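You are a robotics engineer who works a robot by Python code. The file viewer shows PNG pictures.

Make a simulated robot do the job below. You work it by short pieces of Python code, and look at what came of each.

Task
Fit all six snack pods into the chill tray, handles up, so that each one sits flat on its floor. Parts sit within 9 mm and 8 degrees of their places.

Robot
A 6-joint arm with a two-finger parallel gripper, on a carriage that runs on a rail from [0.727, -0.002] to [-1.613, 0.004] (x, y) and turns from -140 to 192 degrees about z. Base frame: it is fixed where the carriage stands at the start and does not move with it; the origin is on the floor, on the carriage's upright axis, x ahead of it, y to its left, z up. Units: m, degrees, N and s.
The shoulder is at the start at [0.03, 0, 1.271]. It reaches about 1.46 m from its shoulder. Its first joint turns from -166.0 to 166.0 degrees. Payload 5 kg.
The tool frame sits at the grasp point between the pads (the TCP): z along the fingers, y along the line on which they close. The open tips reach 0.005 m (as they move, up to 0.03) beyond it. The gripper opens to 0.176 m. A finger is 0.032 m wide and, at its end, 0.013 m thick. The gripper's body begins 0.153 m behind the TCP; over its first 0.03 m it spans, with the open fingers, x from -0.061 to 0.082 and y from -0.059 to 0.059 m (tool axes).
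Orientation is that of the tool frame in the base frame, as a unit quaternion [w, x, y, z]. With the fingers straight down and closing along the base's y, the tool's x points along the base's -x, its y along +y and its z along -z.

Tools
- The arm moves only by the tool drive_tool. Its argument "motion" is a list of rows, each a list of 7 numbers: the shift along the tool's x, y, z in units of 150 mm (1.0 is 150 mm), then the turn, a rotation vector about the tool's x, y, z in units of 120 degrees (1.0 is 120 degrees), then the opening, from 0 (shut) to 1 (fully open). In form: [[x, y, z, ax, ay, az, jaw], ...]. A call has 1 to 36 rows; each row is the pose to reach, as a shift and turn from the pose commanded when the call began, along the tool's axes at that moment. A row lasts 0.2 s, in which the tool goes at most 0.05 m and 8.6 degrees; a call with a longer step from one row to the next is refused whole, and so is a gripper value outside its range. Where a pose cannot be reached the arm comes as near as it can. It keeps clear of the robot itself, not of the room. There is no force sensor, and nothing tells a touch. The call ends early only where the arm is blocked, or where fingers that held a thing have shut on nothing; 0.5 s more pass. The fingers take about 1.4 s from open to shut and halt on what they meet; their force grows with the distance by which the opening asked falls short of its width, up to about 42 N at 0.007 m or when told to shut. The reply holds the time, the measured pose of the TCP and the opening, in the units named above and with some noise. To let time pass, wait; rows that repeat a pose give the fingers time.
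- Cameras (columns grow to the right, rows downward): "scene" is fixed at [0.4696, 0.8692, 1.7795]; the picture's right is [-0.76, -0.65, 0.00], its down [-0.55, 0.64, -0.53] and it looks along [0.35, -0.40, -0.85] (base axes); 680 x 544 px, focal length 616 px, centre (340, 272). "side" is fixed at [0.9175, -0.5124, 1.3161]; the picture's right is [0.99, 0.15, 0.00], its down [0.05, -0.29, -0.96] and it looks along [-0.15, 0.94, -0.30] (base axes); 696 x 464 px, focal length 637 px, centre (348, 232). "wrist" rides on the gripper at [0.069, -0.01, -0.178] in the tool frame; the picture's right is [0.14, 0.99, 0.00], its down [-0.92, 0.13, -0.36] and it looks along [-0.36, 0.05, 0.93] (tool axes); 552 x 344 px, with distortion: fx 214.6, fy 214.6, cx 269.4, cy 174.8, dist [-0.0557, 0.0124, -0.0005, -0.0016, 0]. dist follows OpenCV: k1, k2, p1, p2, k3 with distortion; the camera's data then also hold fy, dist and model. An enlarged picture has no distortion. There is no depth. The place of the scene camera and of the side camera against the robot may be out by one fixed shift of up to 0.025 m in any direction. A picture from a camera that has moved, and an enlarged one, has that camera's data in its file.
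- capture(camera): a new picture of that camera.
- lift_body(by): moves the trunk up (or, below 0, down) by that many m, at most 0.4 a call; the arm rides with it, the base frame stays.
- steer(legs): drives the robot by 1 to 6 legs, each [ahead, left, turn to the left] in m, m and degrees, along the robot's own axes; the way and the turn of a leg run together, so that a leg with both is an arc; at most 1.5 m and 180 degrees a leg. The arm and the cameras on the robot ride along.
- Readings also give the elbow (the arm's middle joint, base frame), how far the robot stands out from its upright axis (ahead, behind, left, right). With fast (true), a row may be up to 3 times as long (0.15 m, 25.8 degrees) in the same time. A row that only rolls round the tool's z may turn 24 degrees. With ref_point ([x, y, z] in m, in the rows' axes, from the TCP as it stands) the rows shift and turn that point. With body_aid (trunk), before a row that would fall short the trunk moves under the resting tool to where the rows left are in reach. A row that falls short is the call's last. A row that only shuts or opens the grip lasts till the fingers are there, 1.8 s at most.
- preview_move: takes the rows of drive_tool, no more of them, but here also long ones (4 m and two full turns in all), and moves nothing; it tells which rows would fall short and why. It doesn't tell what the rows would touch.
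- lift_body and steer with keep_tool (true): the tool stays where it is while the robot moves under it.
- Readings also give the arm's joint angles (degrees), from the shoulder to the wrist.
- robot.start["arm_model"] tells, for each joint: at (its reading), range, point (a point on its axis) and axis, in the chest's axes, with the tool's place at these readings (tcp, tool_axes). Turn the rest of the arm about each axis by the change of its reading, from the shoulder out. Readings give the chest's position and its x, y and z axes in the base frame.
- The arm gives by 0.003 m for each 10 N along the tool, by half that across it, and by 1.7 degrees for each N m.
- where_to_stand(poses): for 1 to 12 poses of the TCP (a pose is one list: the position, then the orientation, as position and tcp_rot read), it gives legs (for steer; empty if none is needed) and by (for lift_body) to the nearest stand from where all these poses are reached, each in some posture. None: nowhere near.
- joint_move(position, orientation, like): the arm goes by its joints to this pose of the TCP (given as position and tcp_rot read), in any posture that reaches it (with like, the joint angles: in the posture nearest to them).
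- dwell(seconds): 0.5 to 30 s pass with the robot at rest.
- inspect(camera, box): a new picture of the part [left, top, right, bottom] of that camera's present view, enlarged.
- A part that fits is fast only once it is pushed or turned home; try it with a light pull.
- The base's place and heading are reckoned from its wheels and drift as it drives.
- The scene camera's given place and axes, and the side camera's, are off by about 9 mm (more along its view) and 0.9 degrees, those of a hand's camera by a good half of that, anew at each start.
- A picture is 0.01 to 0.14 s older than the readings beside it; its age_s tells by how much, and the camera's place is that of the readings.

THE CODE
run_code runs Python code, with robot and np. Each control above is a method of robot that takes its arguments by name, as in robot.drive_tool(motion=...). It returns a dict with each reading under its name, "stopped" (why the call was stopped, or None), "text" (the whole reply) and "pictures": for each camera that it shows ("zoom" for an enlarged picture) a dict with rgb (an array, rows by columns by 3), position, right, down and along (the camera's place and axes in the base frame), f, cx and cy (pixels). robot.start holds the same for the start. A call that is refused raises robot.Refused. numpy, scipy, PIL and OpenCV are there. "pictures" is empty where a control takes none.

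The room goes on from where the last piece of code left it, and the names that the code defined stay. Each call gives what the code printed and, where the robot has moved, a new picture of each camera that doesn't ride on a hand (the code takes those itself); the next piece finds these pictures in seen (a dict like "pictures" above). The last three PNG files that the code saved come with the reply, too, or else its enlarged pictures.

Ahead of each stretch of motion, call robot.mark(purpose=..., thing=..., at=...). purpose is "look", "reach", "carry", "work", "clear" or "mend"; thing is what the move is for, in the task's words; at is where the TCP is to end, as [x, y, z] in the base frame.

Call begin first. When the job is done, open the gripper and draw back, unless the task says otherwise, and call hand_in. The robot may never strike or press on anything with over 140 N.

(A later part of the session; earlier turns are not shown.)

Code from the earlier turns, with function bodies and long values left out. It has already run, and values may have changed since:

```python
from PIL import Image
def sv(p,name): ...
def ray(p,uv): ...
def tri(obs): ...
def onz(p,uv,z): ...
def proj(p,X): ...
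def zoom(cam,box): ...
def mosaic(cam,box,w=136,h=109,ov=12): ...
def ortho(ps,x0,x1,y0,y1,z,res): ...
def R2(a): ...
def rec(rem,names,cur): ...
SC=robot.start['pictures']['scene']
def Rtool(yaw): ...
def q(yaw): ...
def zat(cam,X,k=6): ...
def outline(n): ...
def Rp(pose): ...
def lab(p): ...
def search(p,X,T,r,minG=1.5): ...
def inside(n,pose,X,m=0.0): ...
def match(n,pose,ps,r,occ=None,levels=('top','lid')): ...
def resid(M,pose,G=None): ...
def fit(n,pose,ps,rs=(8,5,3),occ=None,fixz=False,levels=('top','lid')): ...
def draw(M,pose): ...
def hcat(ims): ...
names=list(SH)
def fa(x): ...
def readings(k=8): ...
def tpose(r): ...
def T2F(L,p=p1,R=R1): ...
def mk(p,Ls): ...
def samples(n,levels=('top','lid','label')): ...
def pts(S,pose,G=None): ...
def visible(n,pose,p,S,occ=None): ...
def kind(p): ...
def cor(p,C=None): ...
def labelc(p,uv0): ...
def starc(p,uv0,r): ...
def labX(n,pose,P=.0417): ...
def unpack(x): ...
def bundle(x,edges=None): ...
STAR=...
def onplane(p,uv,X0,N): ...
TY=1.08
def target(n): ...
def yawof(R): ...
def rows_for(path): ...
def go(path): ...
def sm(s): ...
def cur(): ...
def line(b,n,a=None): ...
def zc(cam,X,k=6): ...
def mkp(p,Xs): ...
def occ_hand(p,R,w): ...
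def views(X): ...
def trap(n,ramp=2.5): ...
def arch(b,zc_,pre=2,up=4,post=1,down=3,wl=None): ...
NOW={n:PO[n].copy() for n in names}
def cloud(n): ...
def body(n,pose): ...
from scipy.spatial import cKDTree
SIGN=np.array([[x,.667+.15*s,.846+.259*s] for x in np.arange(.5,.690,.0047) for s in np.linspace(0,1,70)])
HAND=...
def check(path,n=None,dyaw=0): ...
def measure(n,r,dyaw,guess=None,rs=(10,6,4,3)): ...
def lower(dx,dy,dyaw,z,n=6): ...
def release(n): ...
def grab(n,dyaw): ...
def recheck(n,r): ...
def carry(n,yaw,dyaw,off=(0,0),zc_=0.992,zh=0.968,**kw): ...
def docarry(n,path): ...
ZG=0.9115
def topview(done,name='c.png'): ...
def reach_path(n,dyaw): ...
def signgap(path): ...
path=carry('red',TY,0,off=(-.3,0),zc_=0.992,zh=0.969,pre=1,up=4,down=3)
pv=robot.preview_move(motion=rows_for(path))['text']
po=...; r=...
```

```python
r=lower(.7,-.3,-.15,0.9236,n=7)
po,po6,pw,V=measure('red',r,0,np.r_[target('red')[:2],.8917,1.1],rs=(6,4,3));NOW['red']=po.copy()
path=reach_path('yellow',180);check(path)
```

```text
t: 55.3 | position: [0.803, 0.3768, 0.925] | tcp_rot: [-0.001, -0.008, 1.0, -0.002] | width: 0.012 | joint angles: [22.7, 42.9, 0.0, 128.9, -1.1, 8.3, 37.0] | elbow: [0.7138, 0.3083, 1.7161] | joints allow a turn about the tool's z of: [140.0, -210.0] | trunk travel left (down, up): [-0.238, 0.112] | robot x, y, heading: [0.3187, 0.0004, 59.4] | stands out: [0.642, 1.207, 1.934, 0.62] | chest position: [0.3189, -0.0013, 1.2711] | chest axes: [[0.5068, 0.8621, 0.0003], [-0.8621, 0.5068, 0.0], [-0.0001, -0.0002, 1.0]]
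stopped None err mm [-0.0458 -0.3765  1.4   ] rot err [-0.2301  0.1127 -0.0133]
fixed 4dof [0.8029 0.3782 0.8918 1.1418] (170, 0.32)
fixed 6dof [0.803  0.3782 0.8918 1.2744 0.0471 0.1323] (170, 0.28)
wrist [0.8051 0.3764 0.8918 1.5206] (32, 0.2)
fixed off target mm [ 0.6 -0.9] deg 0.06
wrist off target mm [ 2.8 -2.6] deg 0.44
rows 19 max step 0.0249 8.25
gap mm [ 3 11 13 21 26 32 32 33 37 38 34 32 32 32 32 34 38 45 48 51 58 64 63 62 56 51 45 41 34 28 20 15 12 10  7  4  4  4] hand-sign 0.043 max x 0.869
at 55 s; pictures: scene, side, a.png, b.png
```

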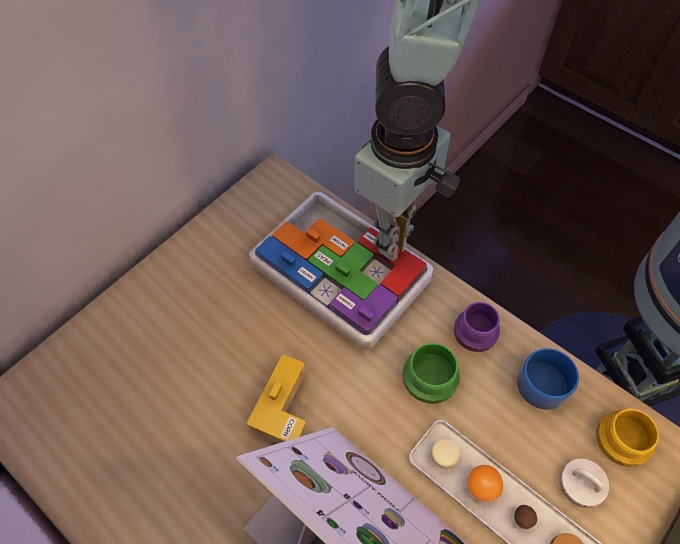

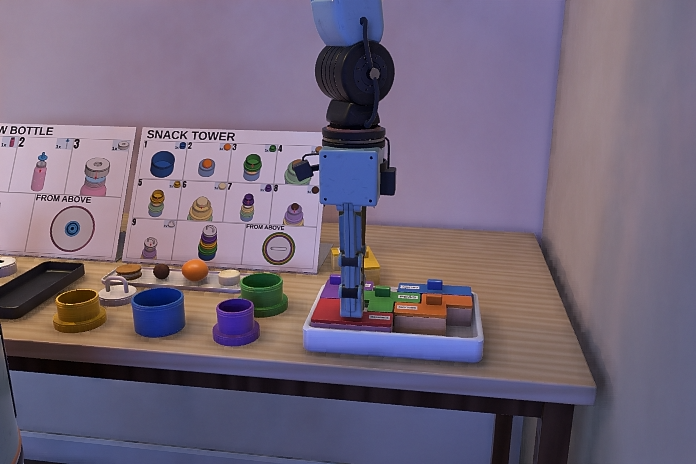

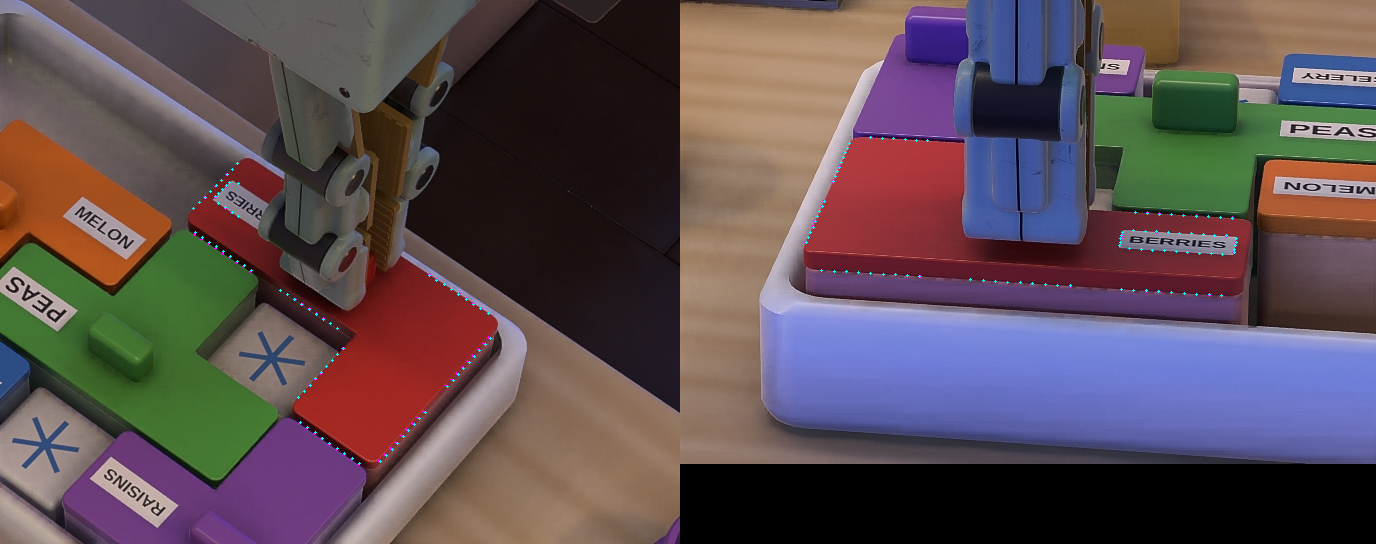

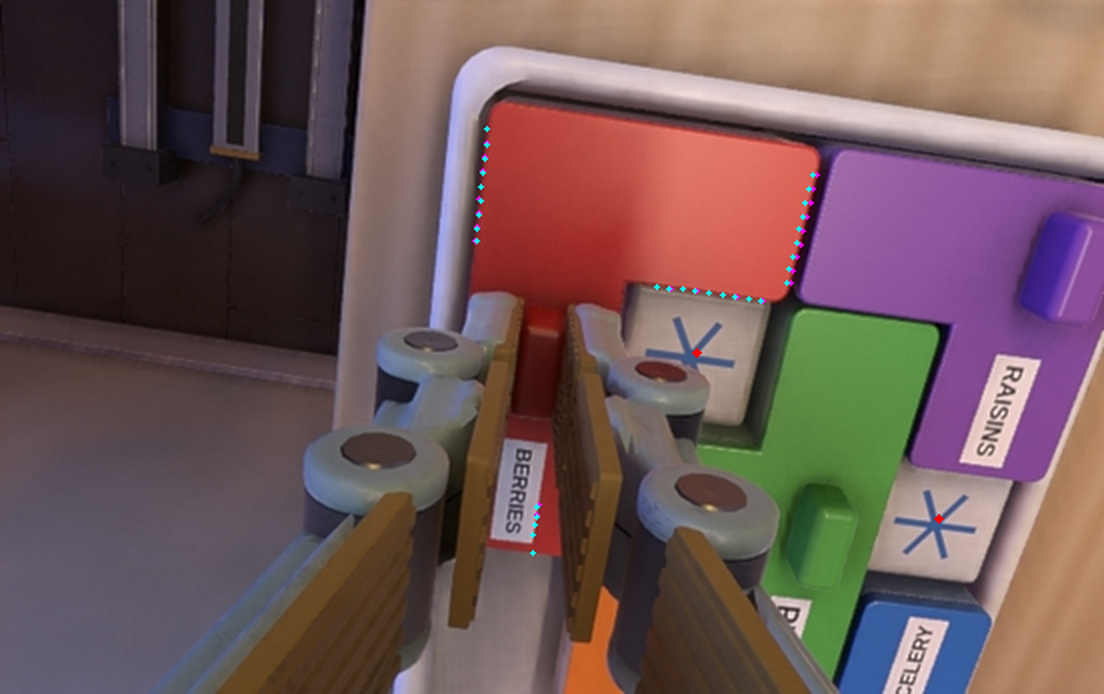

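```python
release('red')
r=grab('yellow',180)
po,po6,pw,V=measure('yellow',r,180,NOW['yellow'],rs=(8,5,3));print(NOW['yellow'])
topview(['orange','blue','green','purple','red'])
```

```text
t: 56.1 | position: [0.8036, 0.3751, 0.9222] | tcp_rot: [-0.001, -0.008, 1.0, -0.001] | width: 0.0361 | joint angles: [22.7, 43.0, 0.0, 129.0, -0.7, 8.1, 36.5] | elbow: [0.7128, 0.3088, 1.7178] | joints allow a turn about the tool's z of: [140.0, -210.0] | trunk travel left (down, up): [-0.238, 0.112] | robot x, y, heading: [0.3187, 0.0004, 59.4] | stands out: [0.642, 1.207, 1.934, 0.62] | chest position: [0.319, -0.0009, 1.2711] | chest axes: [[0.5066, 0.8622, 0.0], [-0.8622, 0.5066, 0.0], [0.0, 0.0, 1.0]]
stopped None err mm [ 0.5542 -2.0765 -1.4   ] rot err [-0.1155  0.1137 -0.0133]
rows 19 max step 0.0249 8.25
gap mm [ 8 11 13 21 26 32 32 33 37 38 34 32 32 32 32 34 38 45 48 51 58 64 63 62 56 51 45 41 34 28 20 15 12 10  7  4  4  4] hand-sign 0.043 max x 0.869
t: 60.8 | position: [0.7823, 0.6874, 0.9106] | tcp_rot: [0.002, 0.805, -0.593, 0.0] | width: 0.0116 | joint angles: [3.7, 52.0, 0.0, 99.7, 0.0, 28.6, -51.3] | elbow: [0.6368, 0.4714, 1.636] | joints allow a turn about the tool's z of: [220.0, -120.0] | trunk travel left (down, up): [-0.238, 0.112] | robot x, y, heading: [0.3187, 0.0004, 59.4] | stands out: [0.9, 1.207, 1.934, 0.62] | chest position: [0.319, -0.001, 1.2711] | chest axes: [[0.5067, 0.8621, 0.0], [-0.8621, 0.5067, 0.0], [0.0, 0.0, 1.0]]
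stopped None err mm [-0.387  -0.7252 -0.9   ] rot err [-0.1849  0.1355 -0.259 ]
fixed 4dof [  0.7827   0.6887   0.8778 -72.6455] (146, 0.38)
fixed 6dof [  0.7826   0.6886   0.8781 -72.6605   0.3532  -0.4968] (147, 0.43)
Traceback (most recent call last):
  File "code21", line 51, in measure
    pw,Mw,e=fit(n,po,V[2:],rs=(8,5,3),occ=occ,fixz=True);print('wrist',pw,e)
            ~~~^^^^^^^^^^^^^^^^^^^^^^^^^^^^^^^^^^^^^^^^^
  File "code9", line 79, in fit
    pose=least_squares(f,pose,loss='cauchy',f_scale=max(.7,r/4),x_scale=[1e-3]*3+[1]*(len(pose)-3)).x
         ~~~~~~~~~~~~~^^^^^^^^^^^^^^^^^^^^^^^^^^^^^^^^^^^^^^^^^^^^^^^^^^^^^^^^^^^^^^^^^^^^^^^^^^^^^
  File "code9", line 78, in <lambda>
    f=(lambda x:np.r_[resid(M,x),(x[2]-z)*1e6]) if fixz else (lambda x:resid(M,x))
                      ~~~~~^^^^^
  File "code9", line 73, in resid
    def resid(M,pose,G=None): return np.concatenate([((proj(p,pts(S,pose,G)[0])-uv)*nn).sum(1) for p,S,uv,nn in M if len(S)])
                                     ~~~~~~~~~~~~~~^^^^^^^^^^^^^^^^^^^^^^^^^^^^^^^^^^^^^^^^^^^^^^^^^^^^^^^^^^^^^^^^^^^^^^^^^^
ValueError: need at least one array to concatenate
at 61 s; pictures: scene, side, 226_zoom.png, 227_zoom.png, 228_zoom.png
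```

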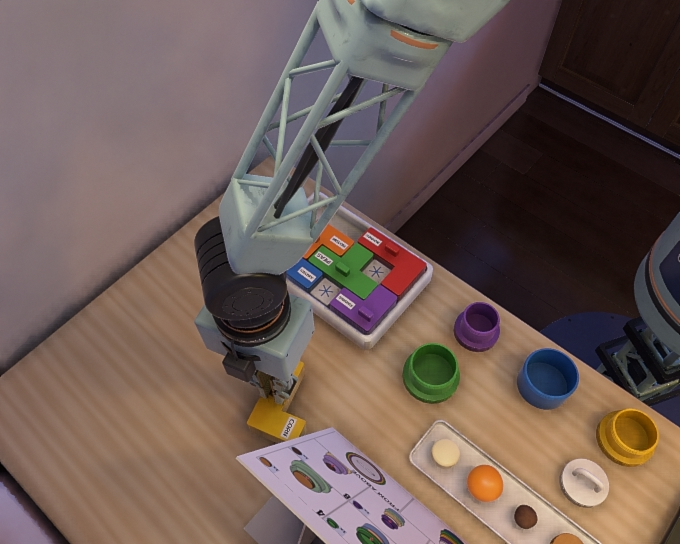

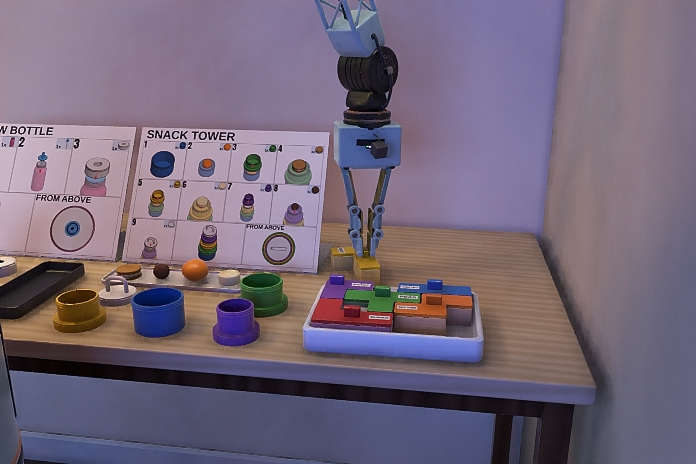

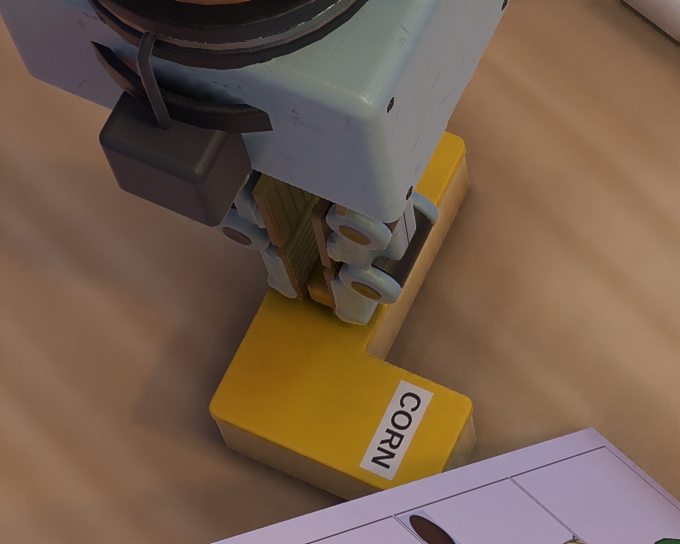

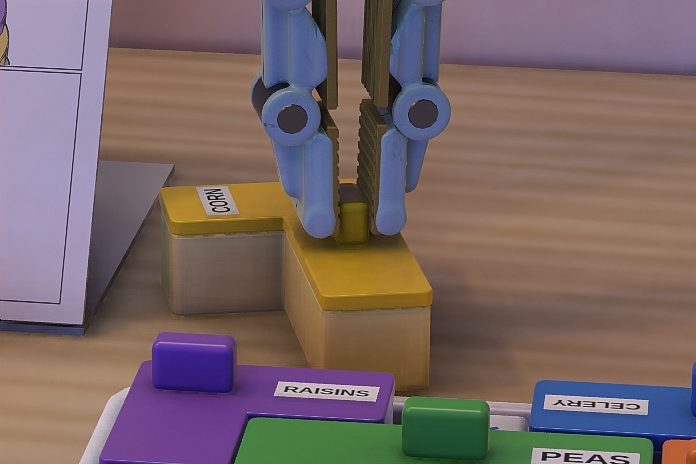

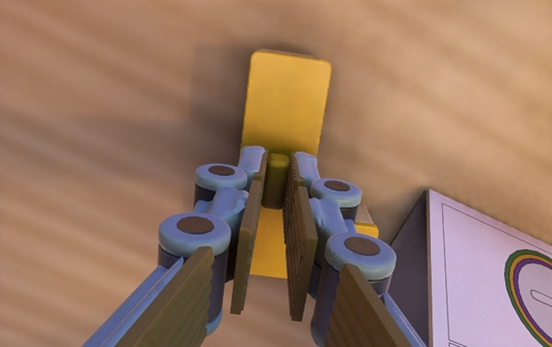

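```python
_fit=fit
def fit(n,pose,ps,**kw):
    try: return _fit(n,pose,ps,**kw)
    except ValueError: return np.array(pose)*np.nan,[(p,np.zeros((0,6)),[],[]) for p in ps],'no edges'
topview(['orange','green','purple','red'])
p=zc('scene',[.82,.46,.88],4.5)
for i in(0,1):
    u=proj(p,STAR[i]);print('star',i,starc(p,u,42)-u)
BIAS=np.array([.0003,-.0018])
path=carry('yellow',TY,180,off=(.1,.4),zc_=0.992,zh=0.969,pre=2,up=5,down=3)
print(robot.preview_move(motion=rows_for(path))['text'])
```

```text
orange label off mm [-1.2  0.5 -0.2] [2411.5, 2125.5]
green label off mm [-1.8  0.4 -0.2] [2636.5, 1993.0]
purple label off mm [-0.3 -0.6 -0.2] [3120.0, 1729.0]
red label off mm [ 0.3 -0.8 -0.2] [2520.0, 2492.5]
star 0 [0.1912 0.5822]
star 1 [-0.1702  0.9115]
rows 18 max step 0.0277 8.24
gap mm [28 28 26 24 24 24 29 35 44 55 52 43 35 30 29 29 28 19 14 13 13 13 13 13 13 13 13 13 13 13 10  9  8 12 10  7] hand-sign 0.044 max x 0.992
every row is in reach
at 61 s; pictures: scene, side, c.png
```

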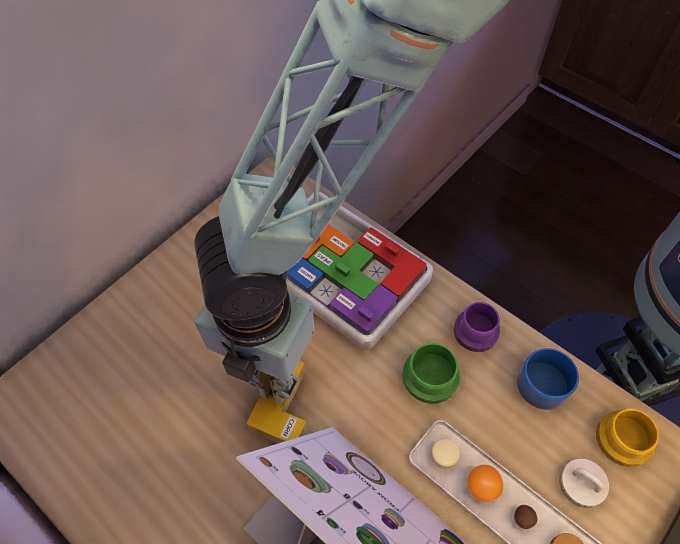

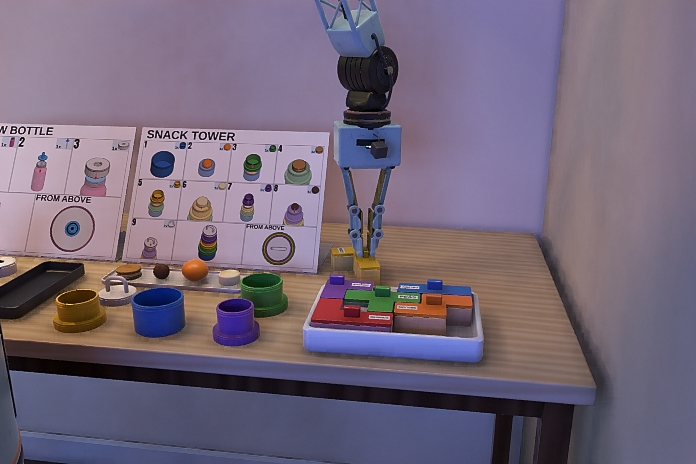

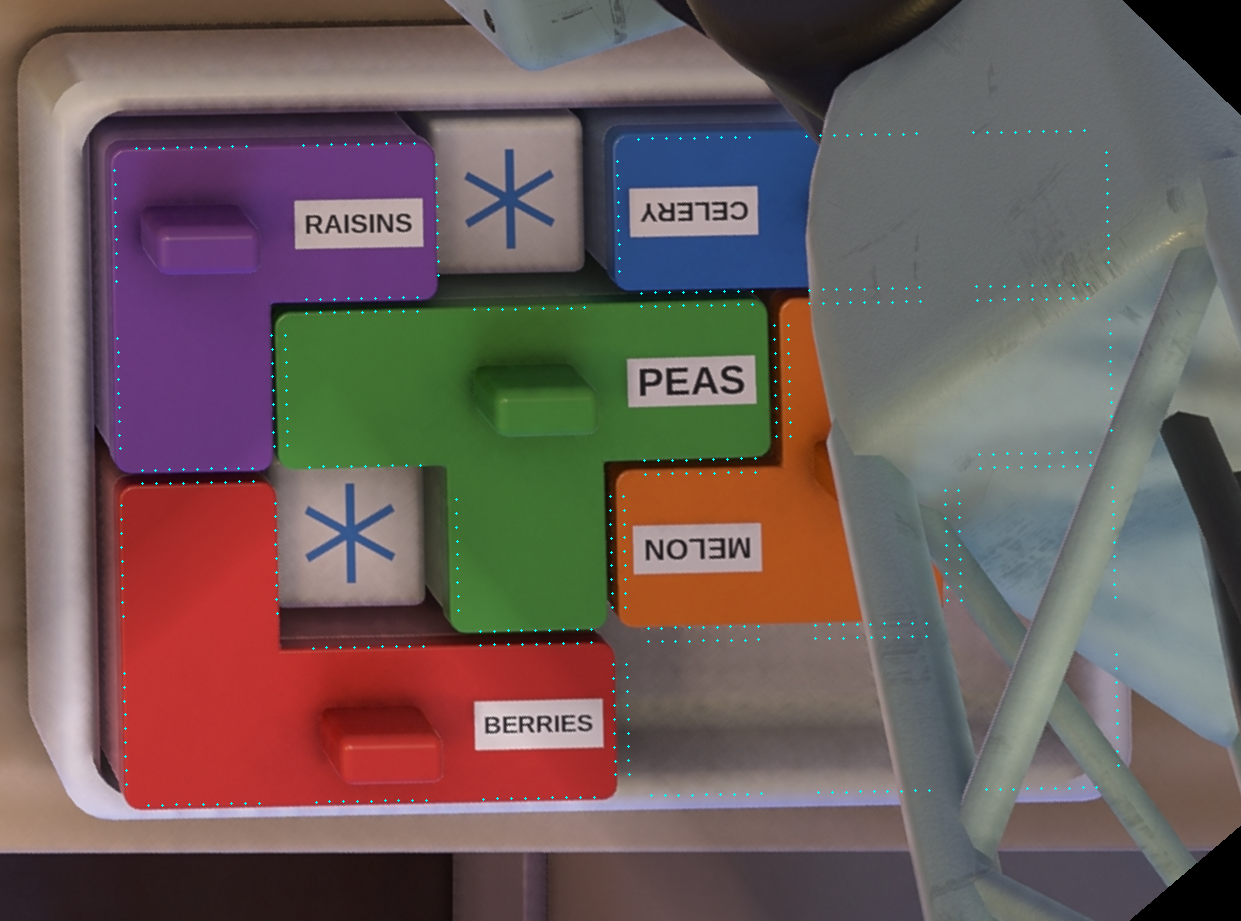

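```python
r=docarry('yellow',path)
po,po6,pw,V=measure('yellow',r,180)
```

```text
t: 64.8 | position: [0.929, 0.3808, 0.9683] | tcp_rot: [0.0, -0.008, 1.0, -0.002] | width: 0.0116 | joint angles: [28.7, 42.7, 0.0, 114.9, -0.5, 22.6, 30.4] | elbow: [0.7403, 0.269, 1.717] | joints allow a turn about the tool's z of: [140.0, -200.0] | trunk travel left (down, up): [-0.238, 0.112] | robot x, y, heading: [0.3187, 0.0004, 59.4] | stands out: [0.711, 1.207, 1.934, 0.62] | chest position: [0.3191, -0.0009, 1.271] | chest axes: [[0.5067, 0.8621, -0.0001], [-0.8621, 0.5067, 0.0001], [0.0001, 0.0001, 1.0]]
stopped None err mm [ 0.5765  0.7542 -0.7   ] rot err [-0.2292 -0.0022 -0.1633]
fixed 4dof [  0.9291   0.3809   0.9357 181.2769] (178, 0.38)
fixed 6dof [  0.9291   0.3808   0.9358 181.2673  -0.2781  -0.0985] (178, 0.28)
wrist [  0.9298   0.381    0.9357 181.2844] (19, 0.6)
fixed off target mm [ 1.1 -0.6] deg 0.2
wrist off target mm [ 1.7 -0.4] deg 0.2
at 65 s; pictures: scene, side, a.png, b.png
```

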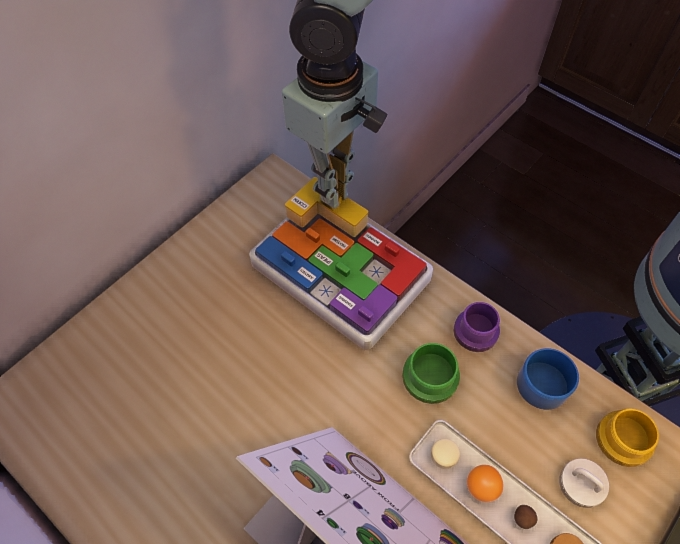

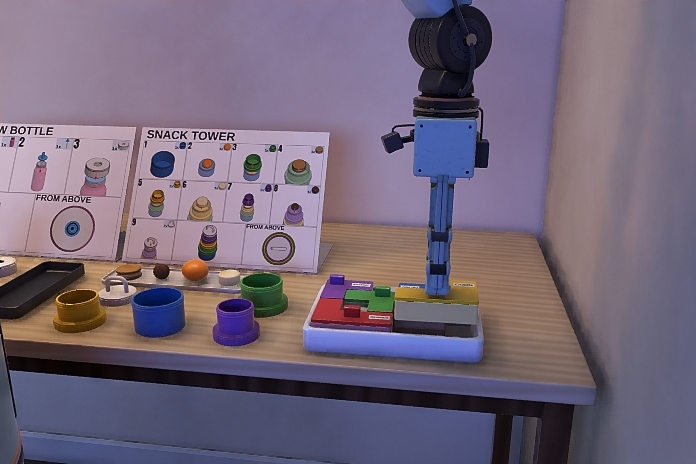

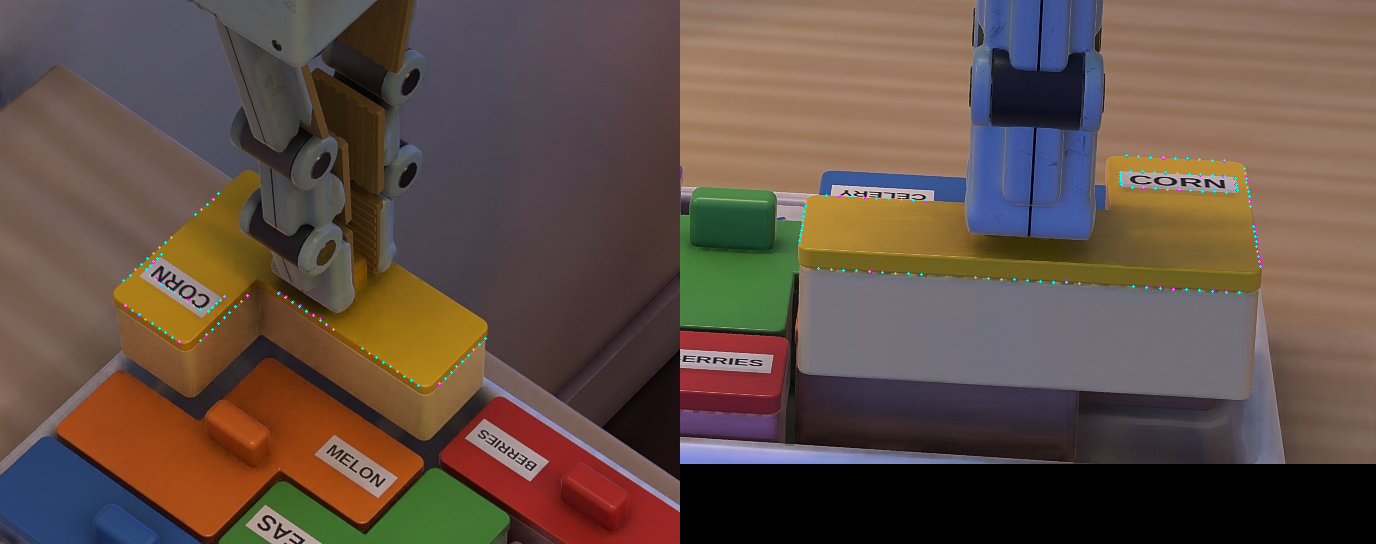

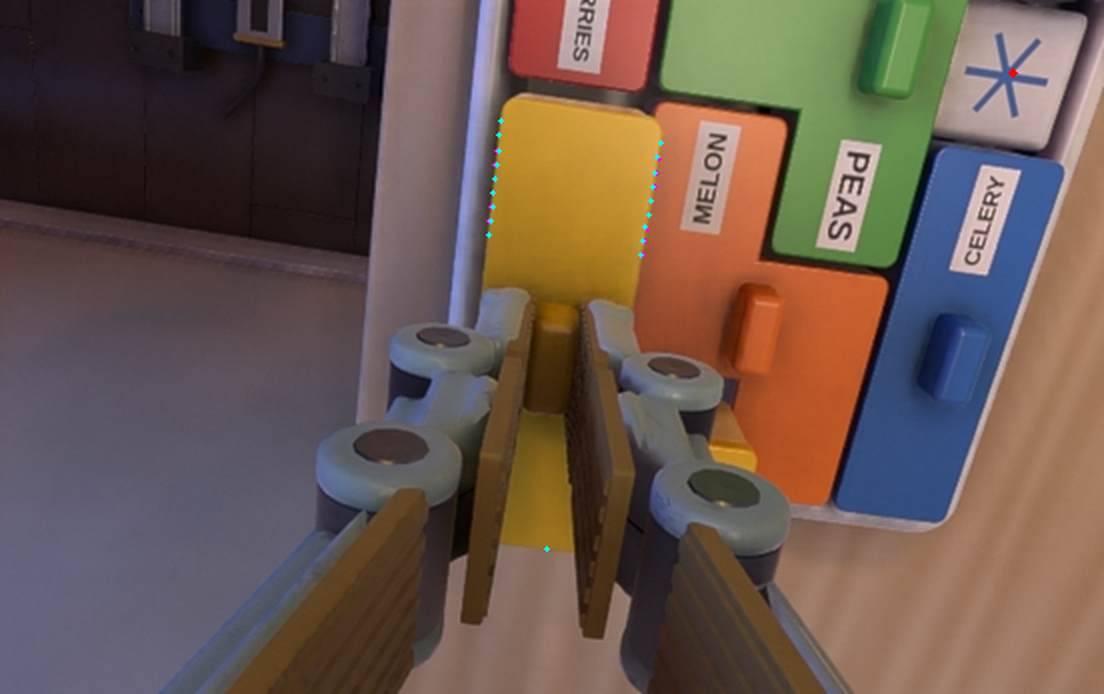

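```python
r=lower(-1.1,1.1,-.1,0.9246,n=7)
po,po6,pw,V=measure('yellow',r,180,np.r_[target('yellow')[:2],.8917,181.1],rs=(6,4,3));NOW['yellow']=po.copy()
```

```text
t: 66.6 | position: [0.9275, 0.3813, 0.9247] | tcp_rot: [0.0, -0.01, 1.0, -0.001] | width: 0.0116 | joint angles: [28.6, 46.1, 0.0, 115.2, -0.6, 18.8, 30.5] | elbow: [0.7595, 0.2822, 1.6864] | joints allow a turn about the tool's z of: [140.0, -200.0] | trunk travel left (down, up): [-0.238, 0.112] | robot x, y, heading: [0.3187, 0.0004, 59.4] | stands out: [0.709, 1.207, 1.934, 0.62] | chest position: [0.3191, -0.0009, 1.2711] | chest axes: [[0.5067, 0.8621, -0.0001], [-0.8621, 0.5067, 0.0001], [0.0001, 0.0, 1.0]]
stopped None err mm [0.1765 0.1542 0.1   ] rot err [-0.1146 -0.001   0.1659]
fixed 4dof [  0.927    0.3829   0.8922 181.5269] (157, 0.35)
fixed 6dof [  0.9271   0.3829   0.8923 181.5353  -0.2223  -0.0209] (157, 0.17)
wrist [nan nan nan nan] no edges
fixed off target mm [-1.   1.5] deg 0.45
wrist off target mm [nan nan] deg nan
at 67 s; pictures: scene, side, a.png, b.png
```

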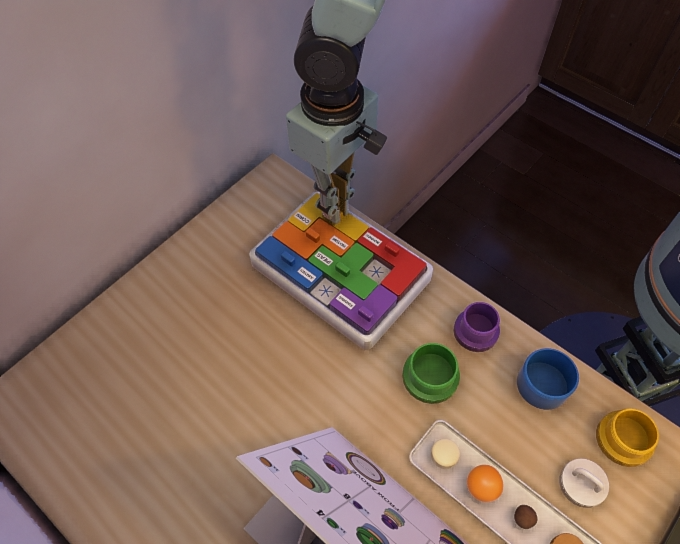

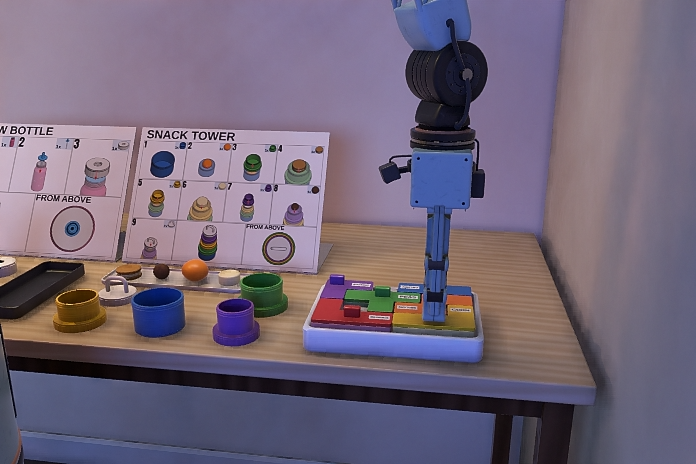

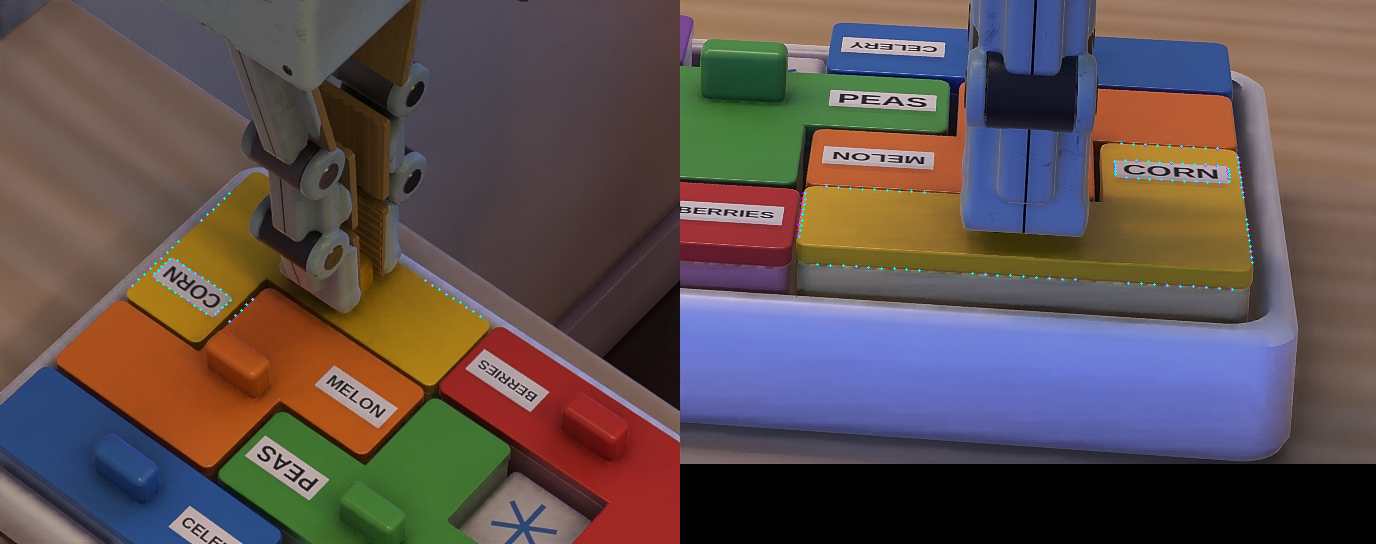

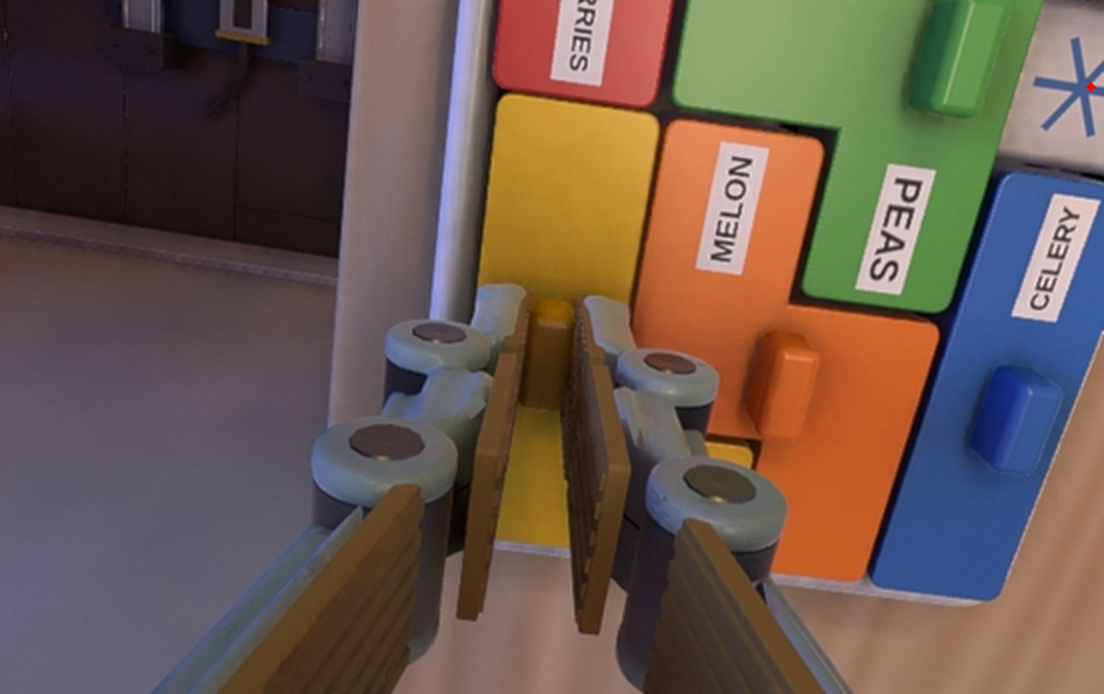

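```python
a0=cur();end=np.array([a0[0]-.03,a0[1]-.05,1.08])
robot.mark(purpose='clear',thing='corn snack pod',at=[float(v) for v in end])
path=[np.r_[a0[:4],.036]]
for k in range(1,10):
    s=sm((k-2)/7);path.append(np.r_[a0[:2]+(end[:2]-a0[:2])*s,a0[2]+(end[2]-a0[2])*sm(k/9),a0[3],.036+.14*np.clip((k-3)/6,0,1)])
check(path)
r=go(path)
NOW['green'][3]=181.4
topview(names,'a.png')
sv(zoom('side',[295,255,495,385]),'b.png')
d=np.abs(robot.capture(camera='scene')['pictures']['scene']['rgb'].astype(int)-SC['rgb'].astype(int)).astype(np.uint8)
Image.fromarray(np.clip(d.astype(int)*3,0,255).astype(np.uint8)).save('c.png')
```

```text
rows 10 max step 0.0282 0.0
gap mm [  2   2   5   8  10  12  19  28  40  53  65  78  90 103 113 123 131 138 140 143] hand-sign 0.333 max x 0.991
t: 69.4 | position: [0.8978, 0.3301, 1.0815] | tcp_rot: [0.003, -0.006, 1.0, 0.0] | width: 0.1757 | joint angles: [31.0, 31.0, 0.0, 120.2, -0.5, 28.5, 28.4] | elbow: [0.6649, 0.2032, 1.8082] | joints allow a turn about the tool's z of: [140.0, -200.0] | trunk travel left (down, up): [-0.238, 0.112] | robot x, y, heading: [0.3187, 0.0004, 59.4] | stands out: [0.687, 1.207, 1.934, 0.62] | chest position: [0.319, -0.001, 1.271] | chest axes: [[0.5066, 0.8622, 0.0], [-0.8622, 0.5066, 0.0], [0.0, 0.0, 1.0]]
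stopped None err mm [ 0.4765 -1.0458  1.5   ] rot err [ 0.0029 -0.3438 -0.2925]
red label off mm [ 0.4 -0.8 -0.2] [2517.5, 2489.0]
yellow label off mm [-1.3  1.7 -0.2] [2147.5, 2058.0]
orange label off mm [-1.2  0.5 -0.2] [2375.0, 2090.0]
green label off mm [-1.8  0.4 -0.2] [2592.5, 1965.5]
blue label off mm [-0.5  0.9 -0.2] [2891.0, 1830.0]
purple label off mm [-0.3 -0.5 -0.2] [3143.0, 1719.5]
at 69 s; pictures: scene, side, a.png, b.png, c.png
```

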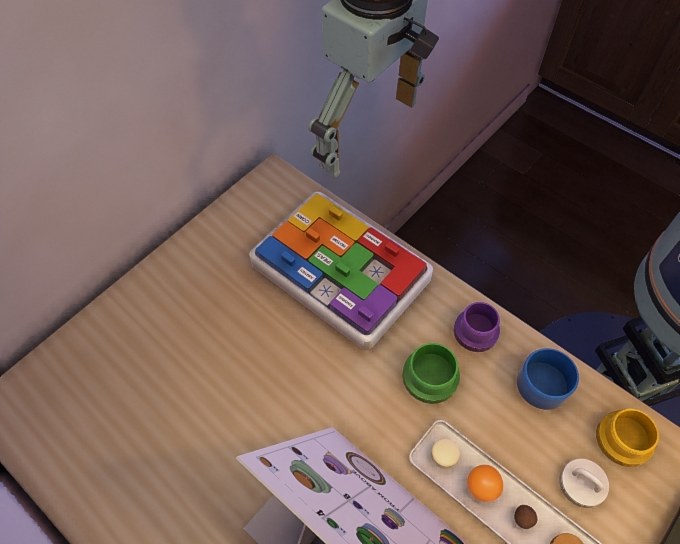

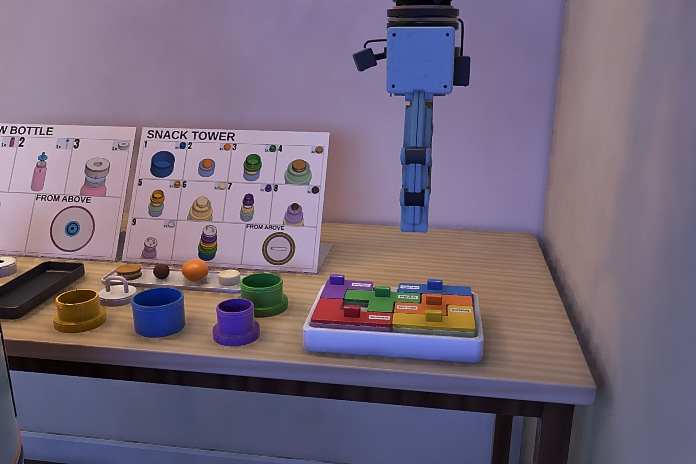

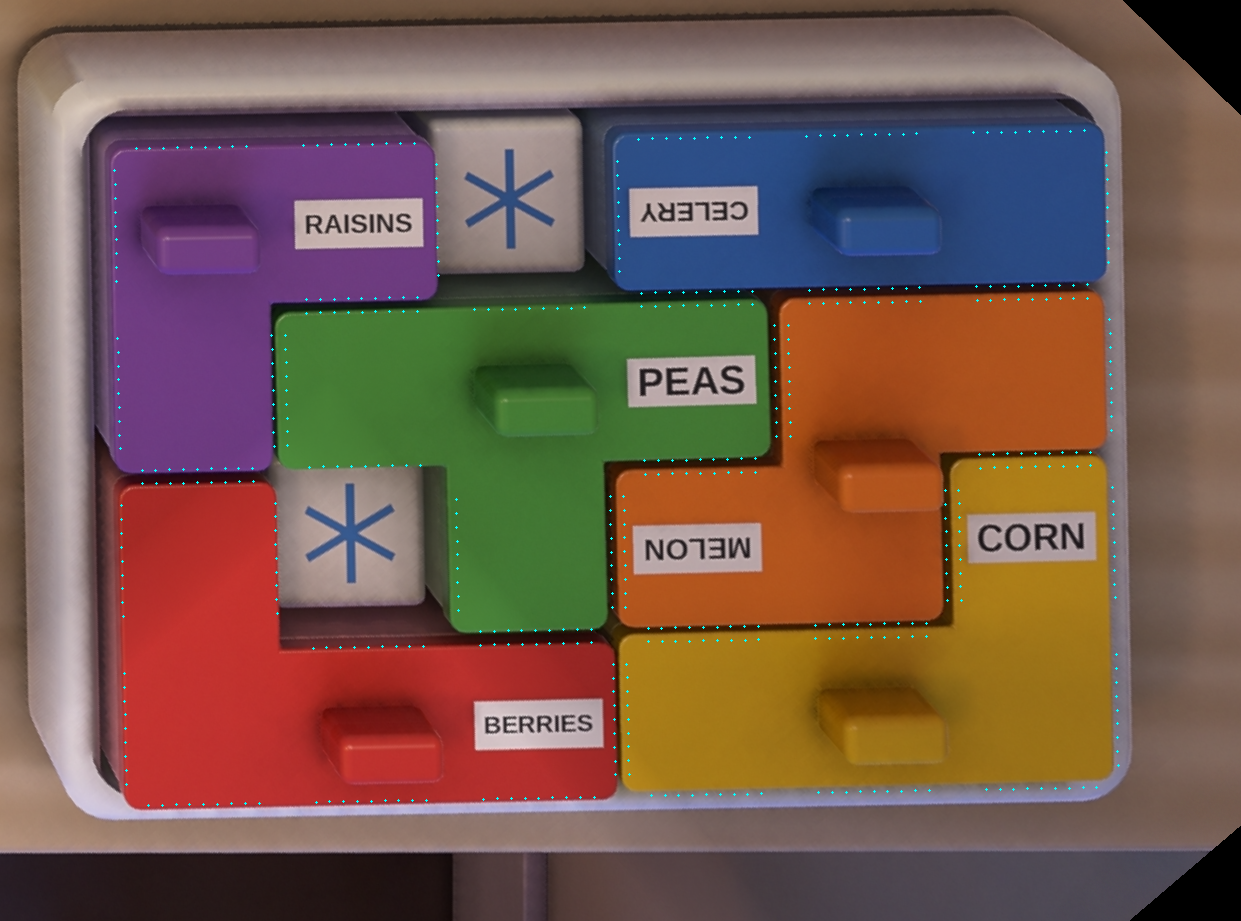

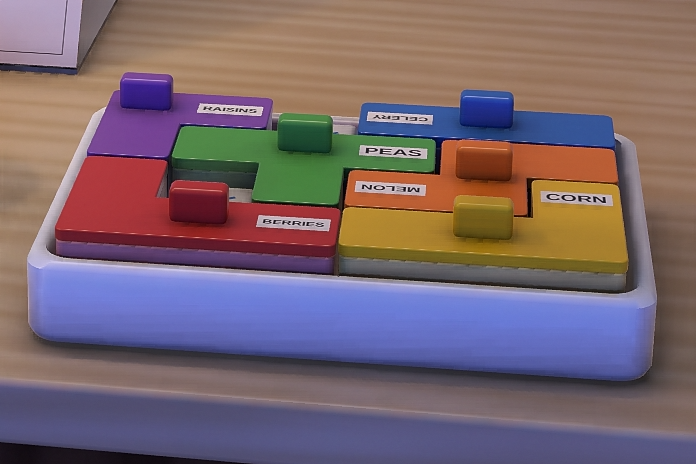

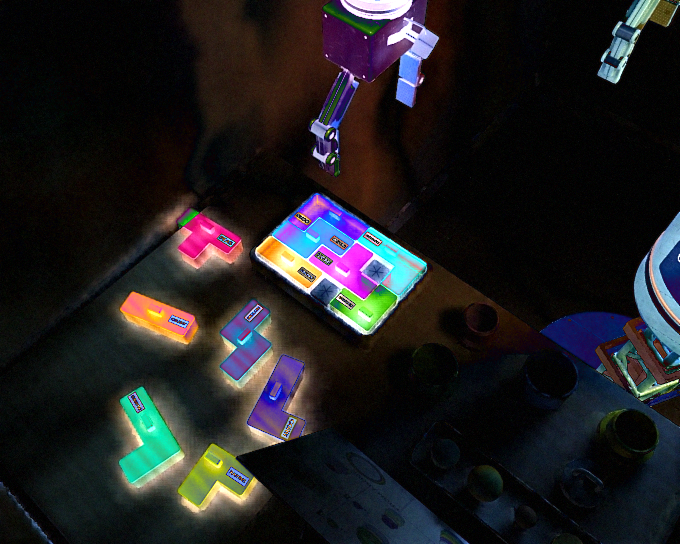

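Request:
hand_in()

```text
Handed in.
```

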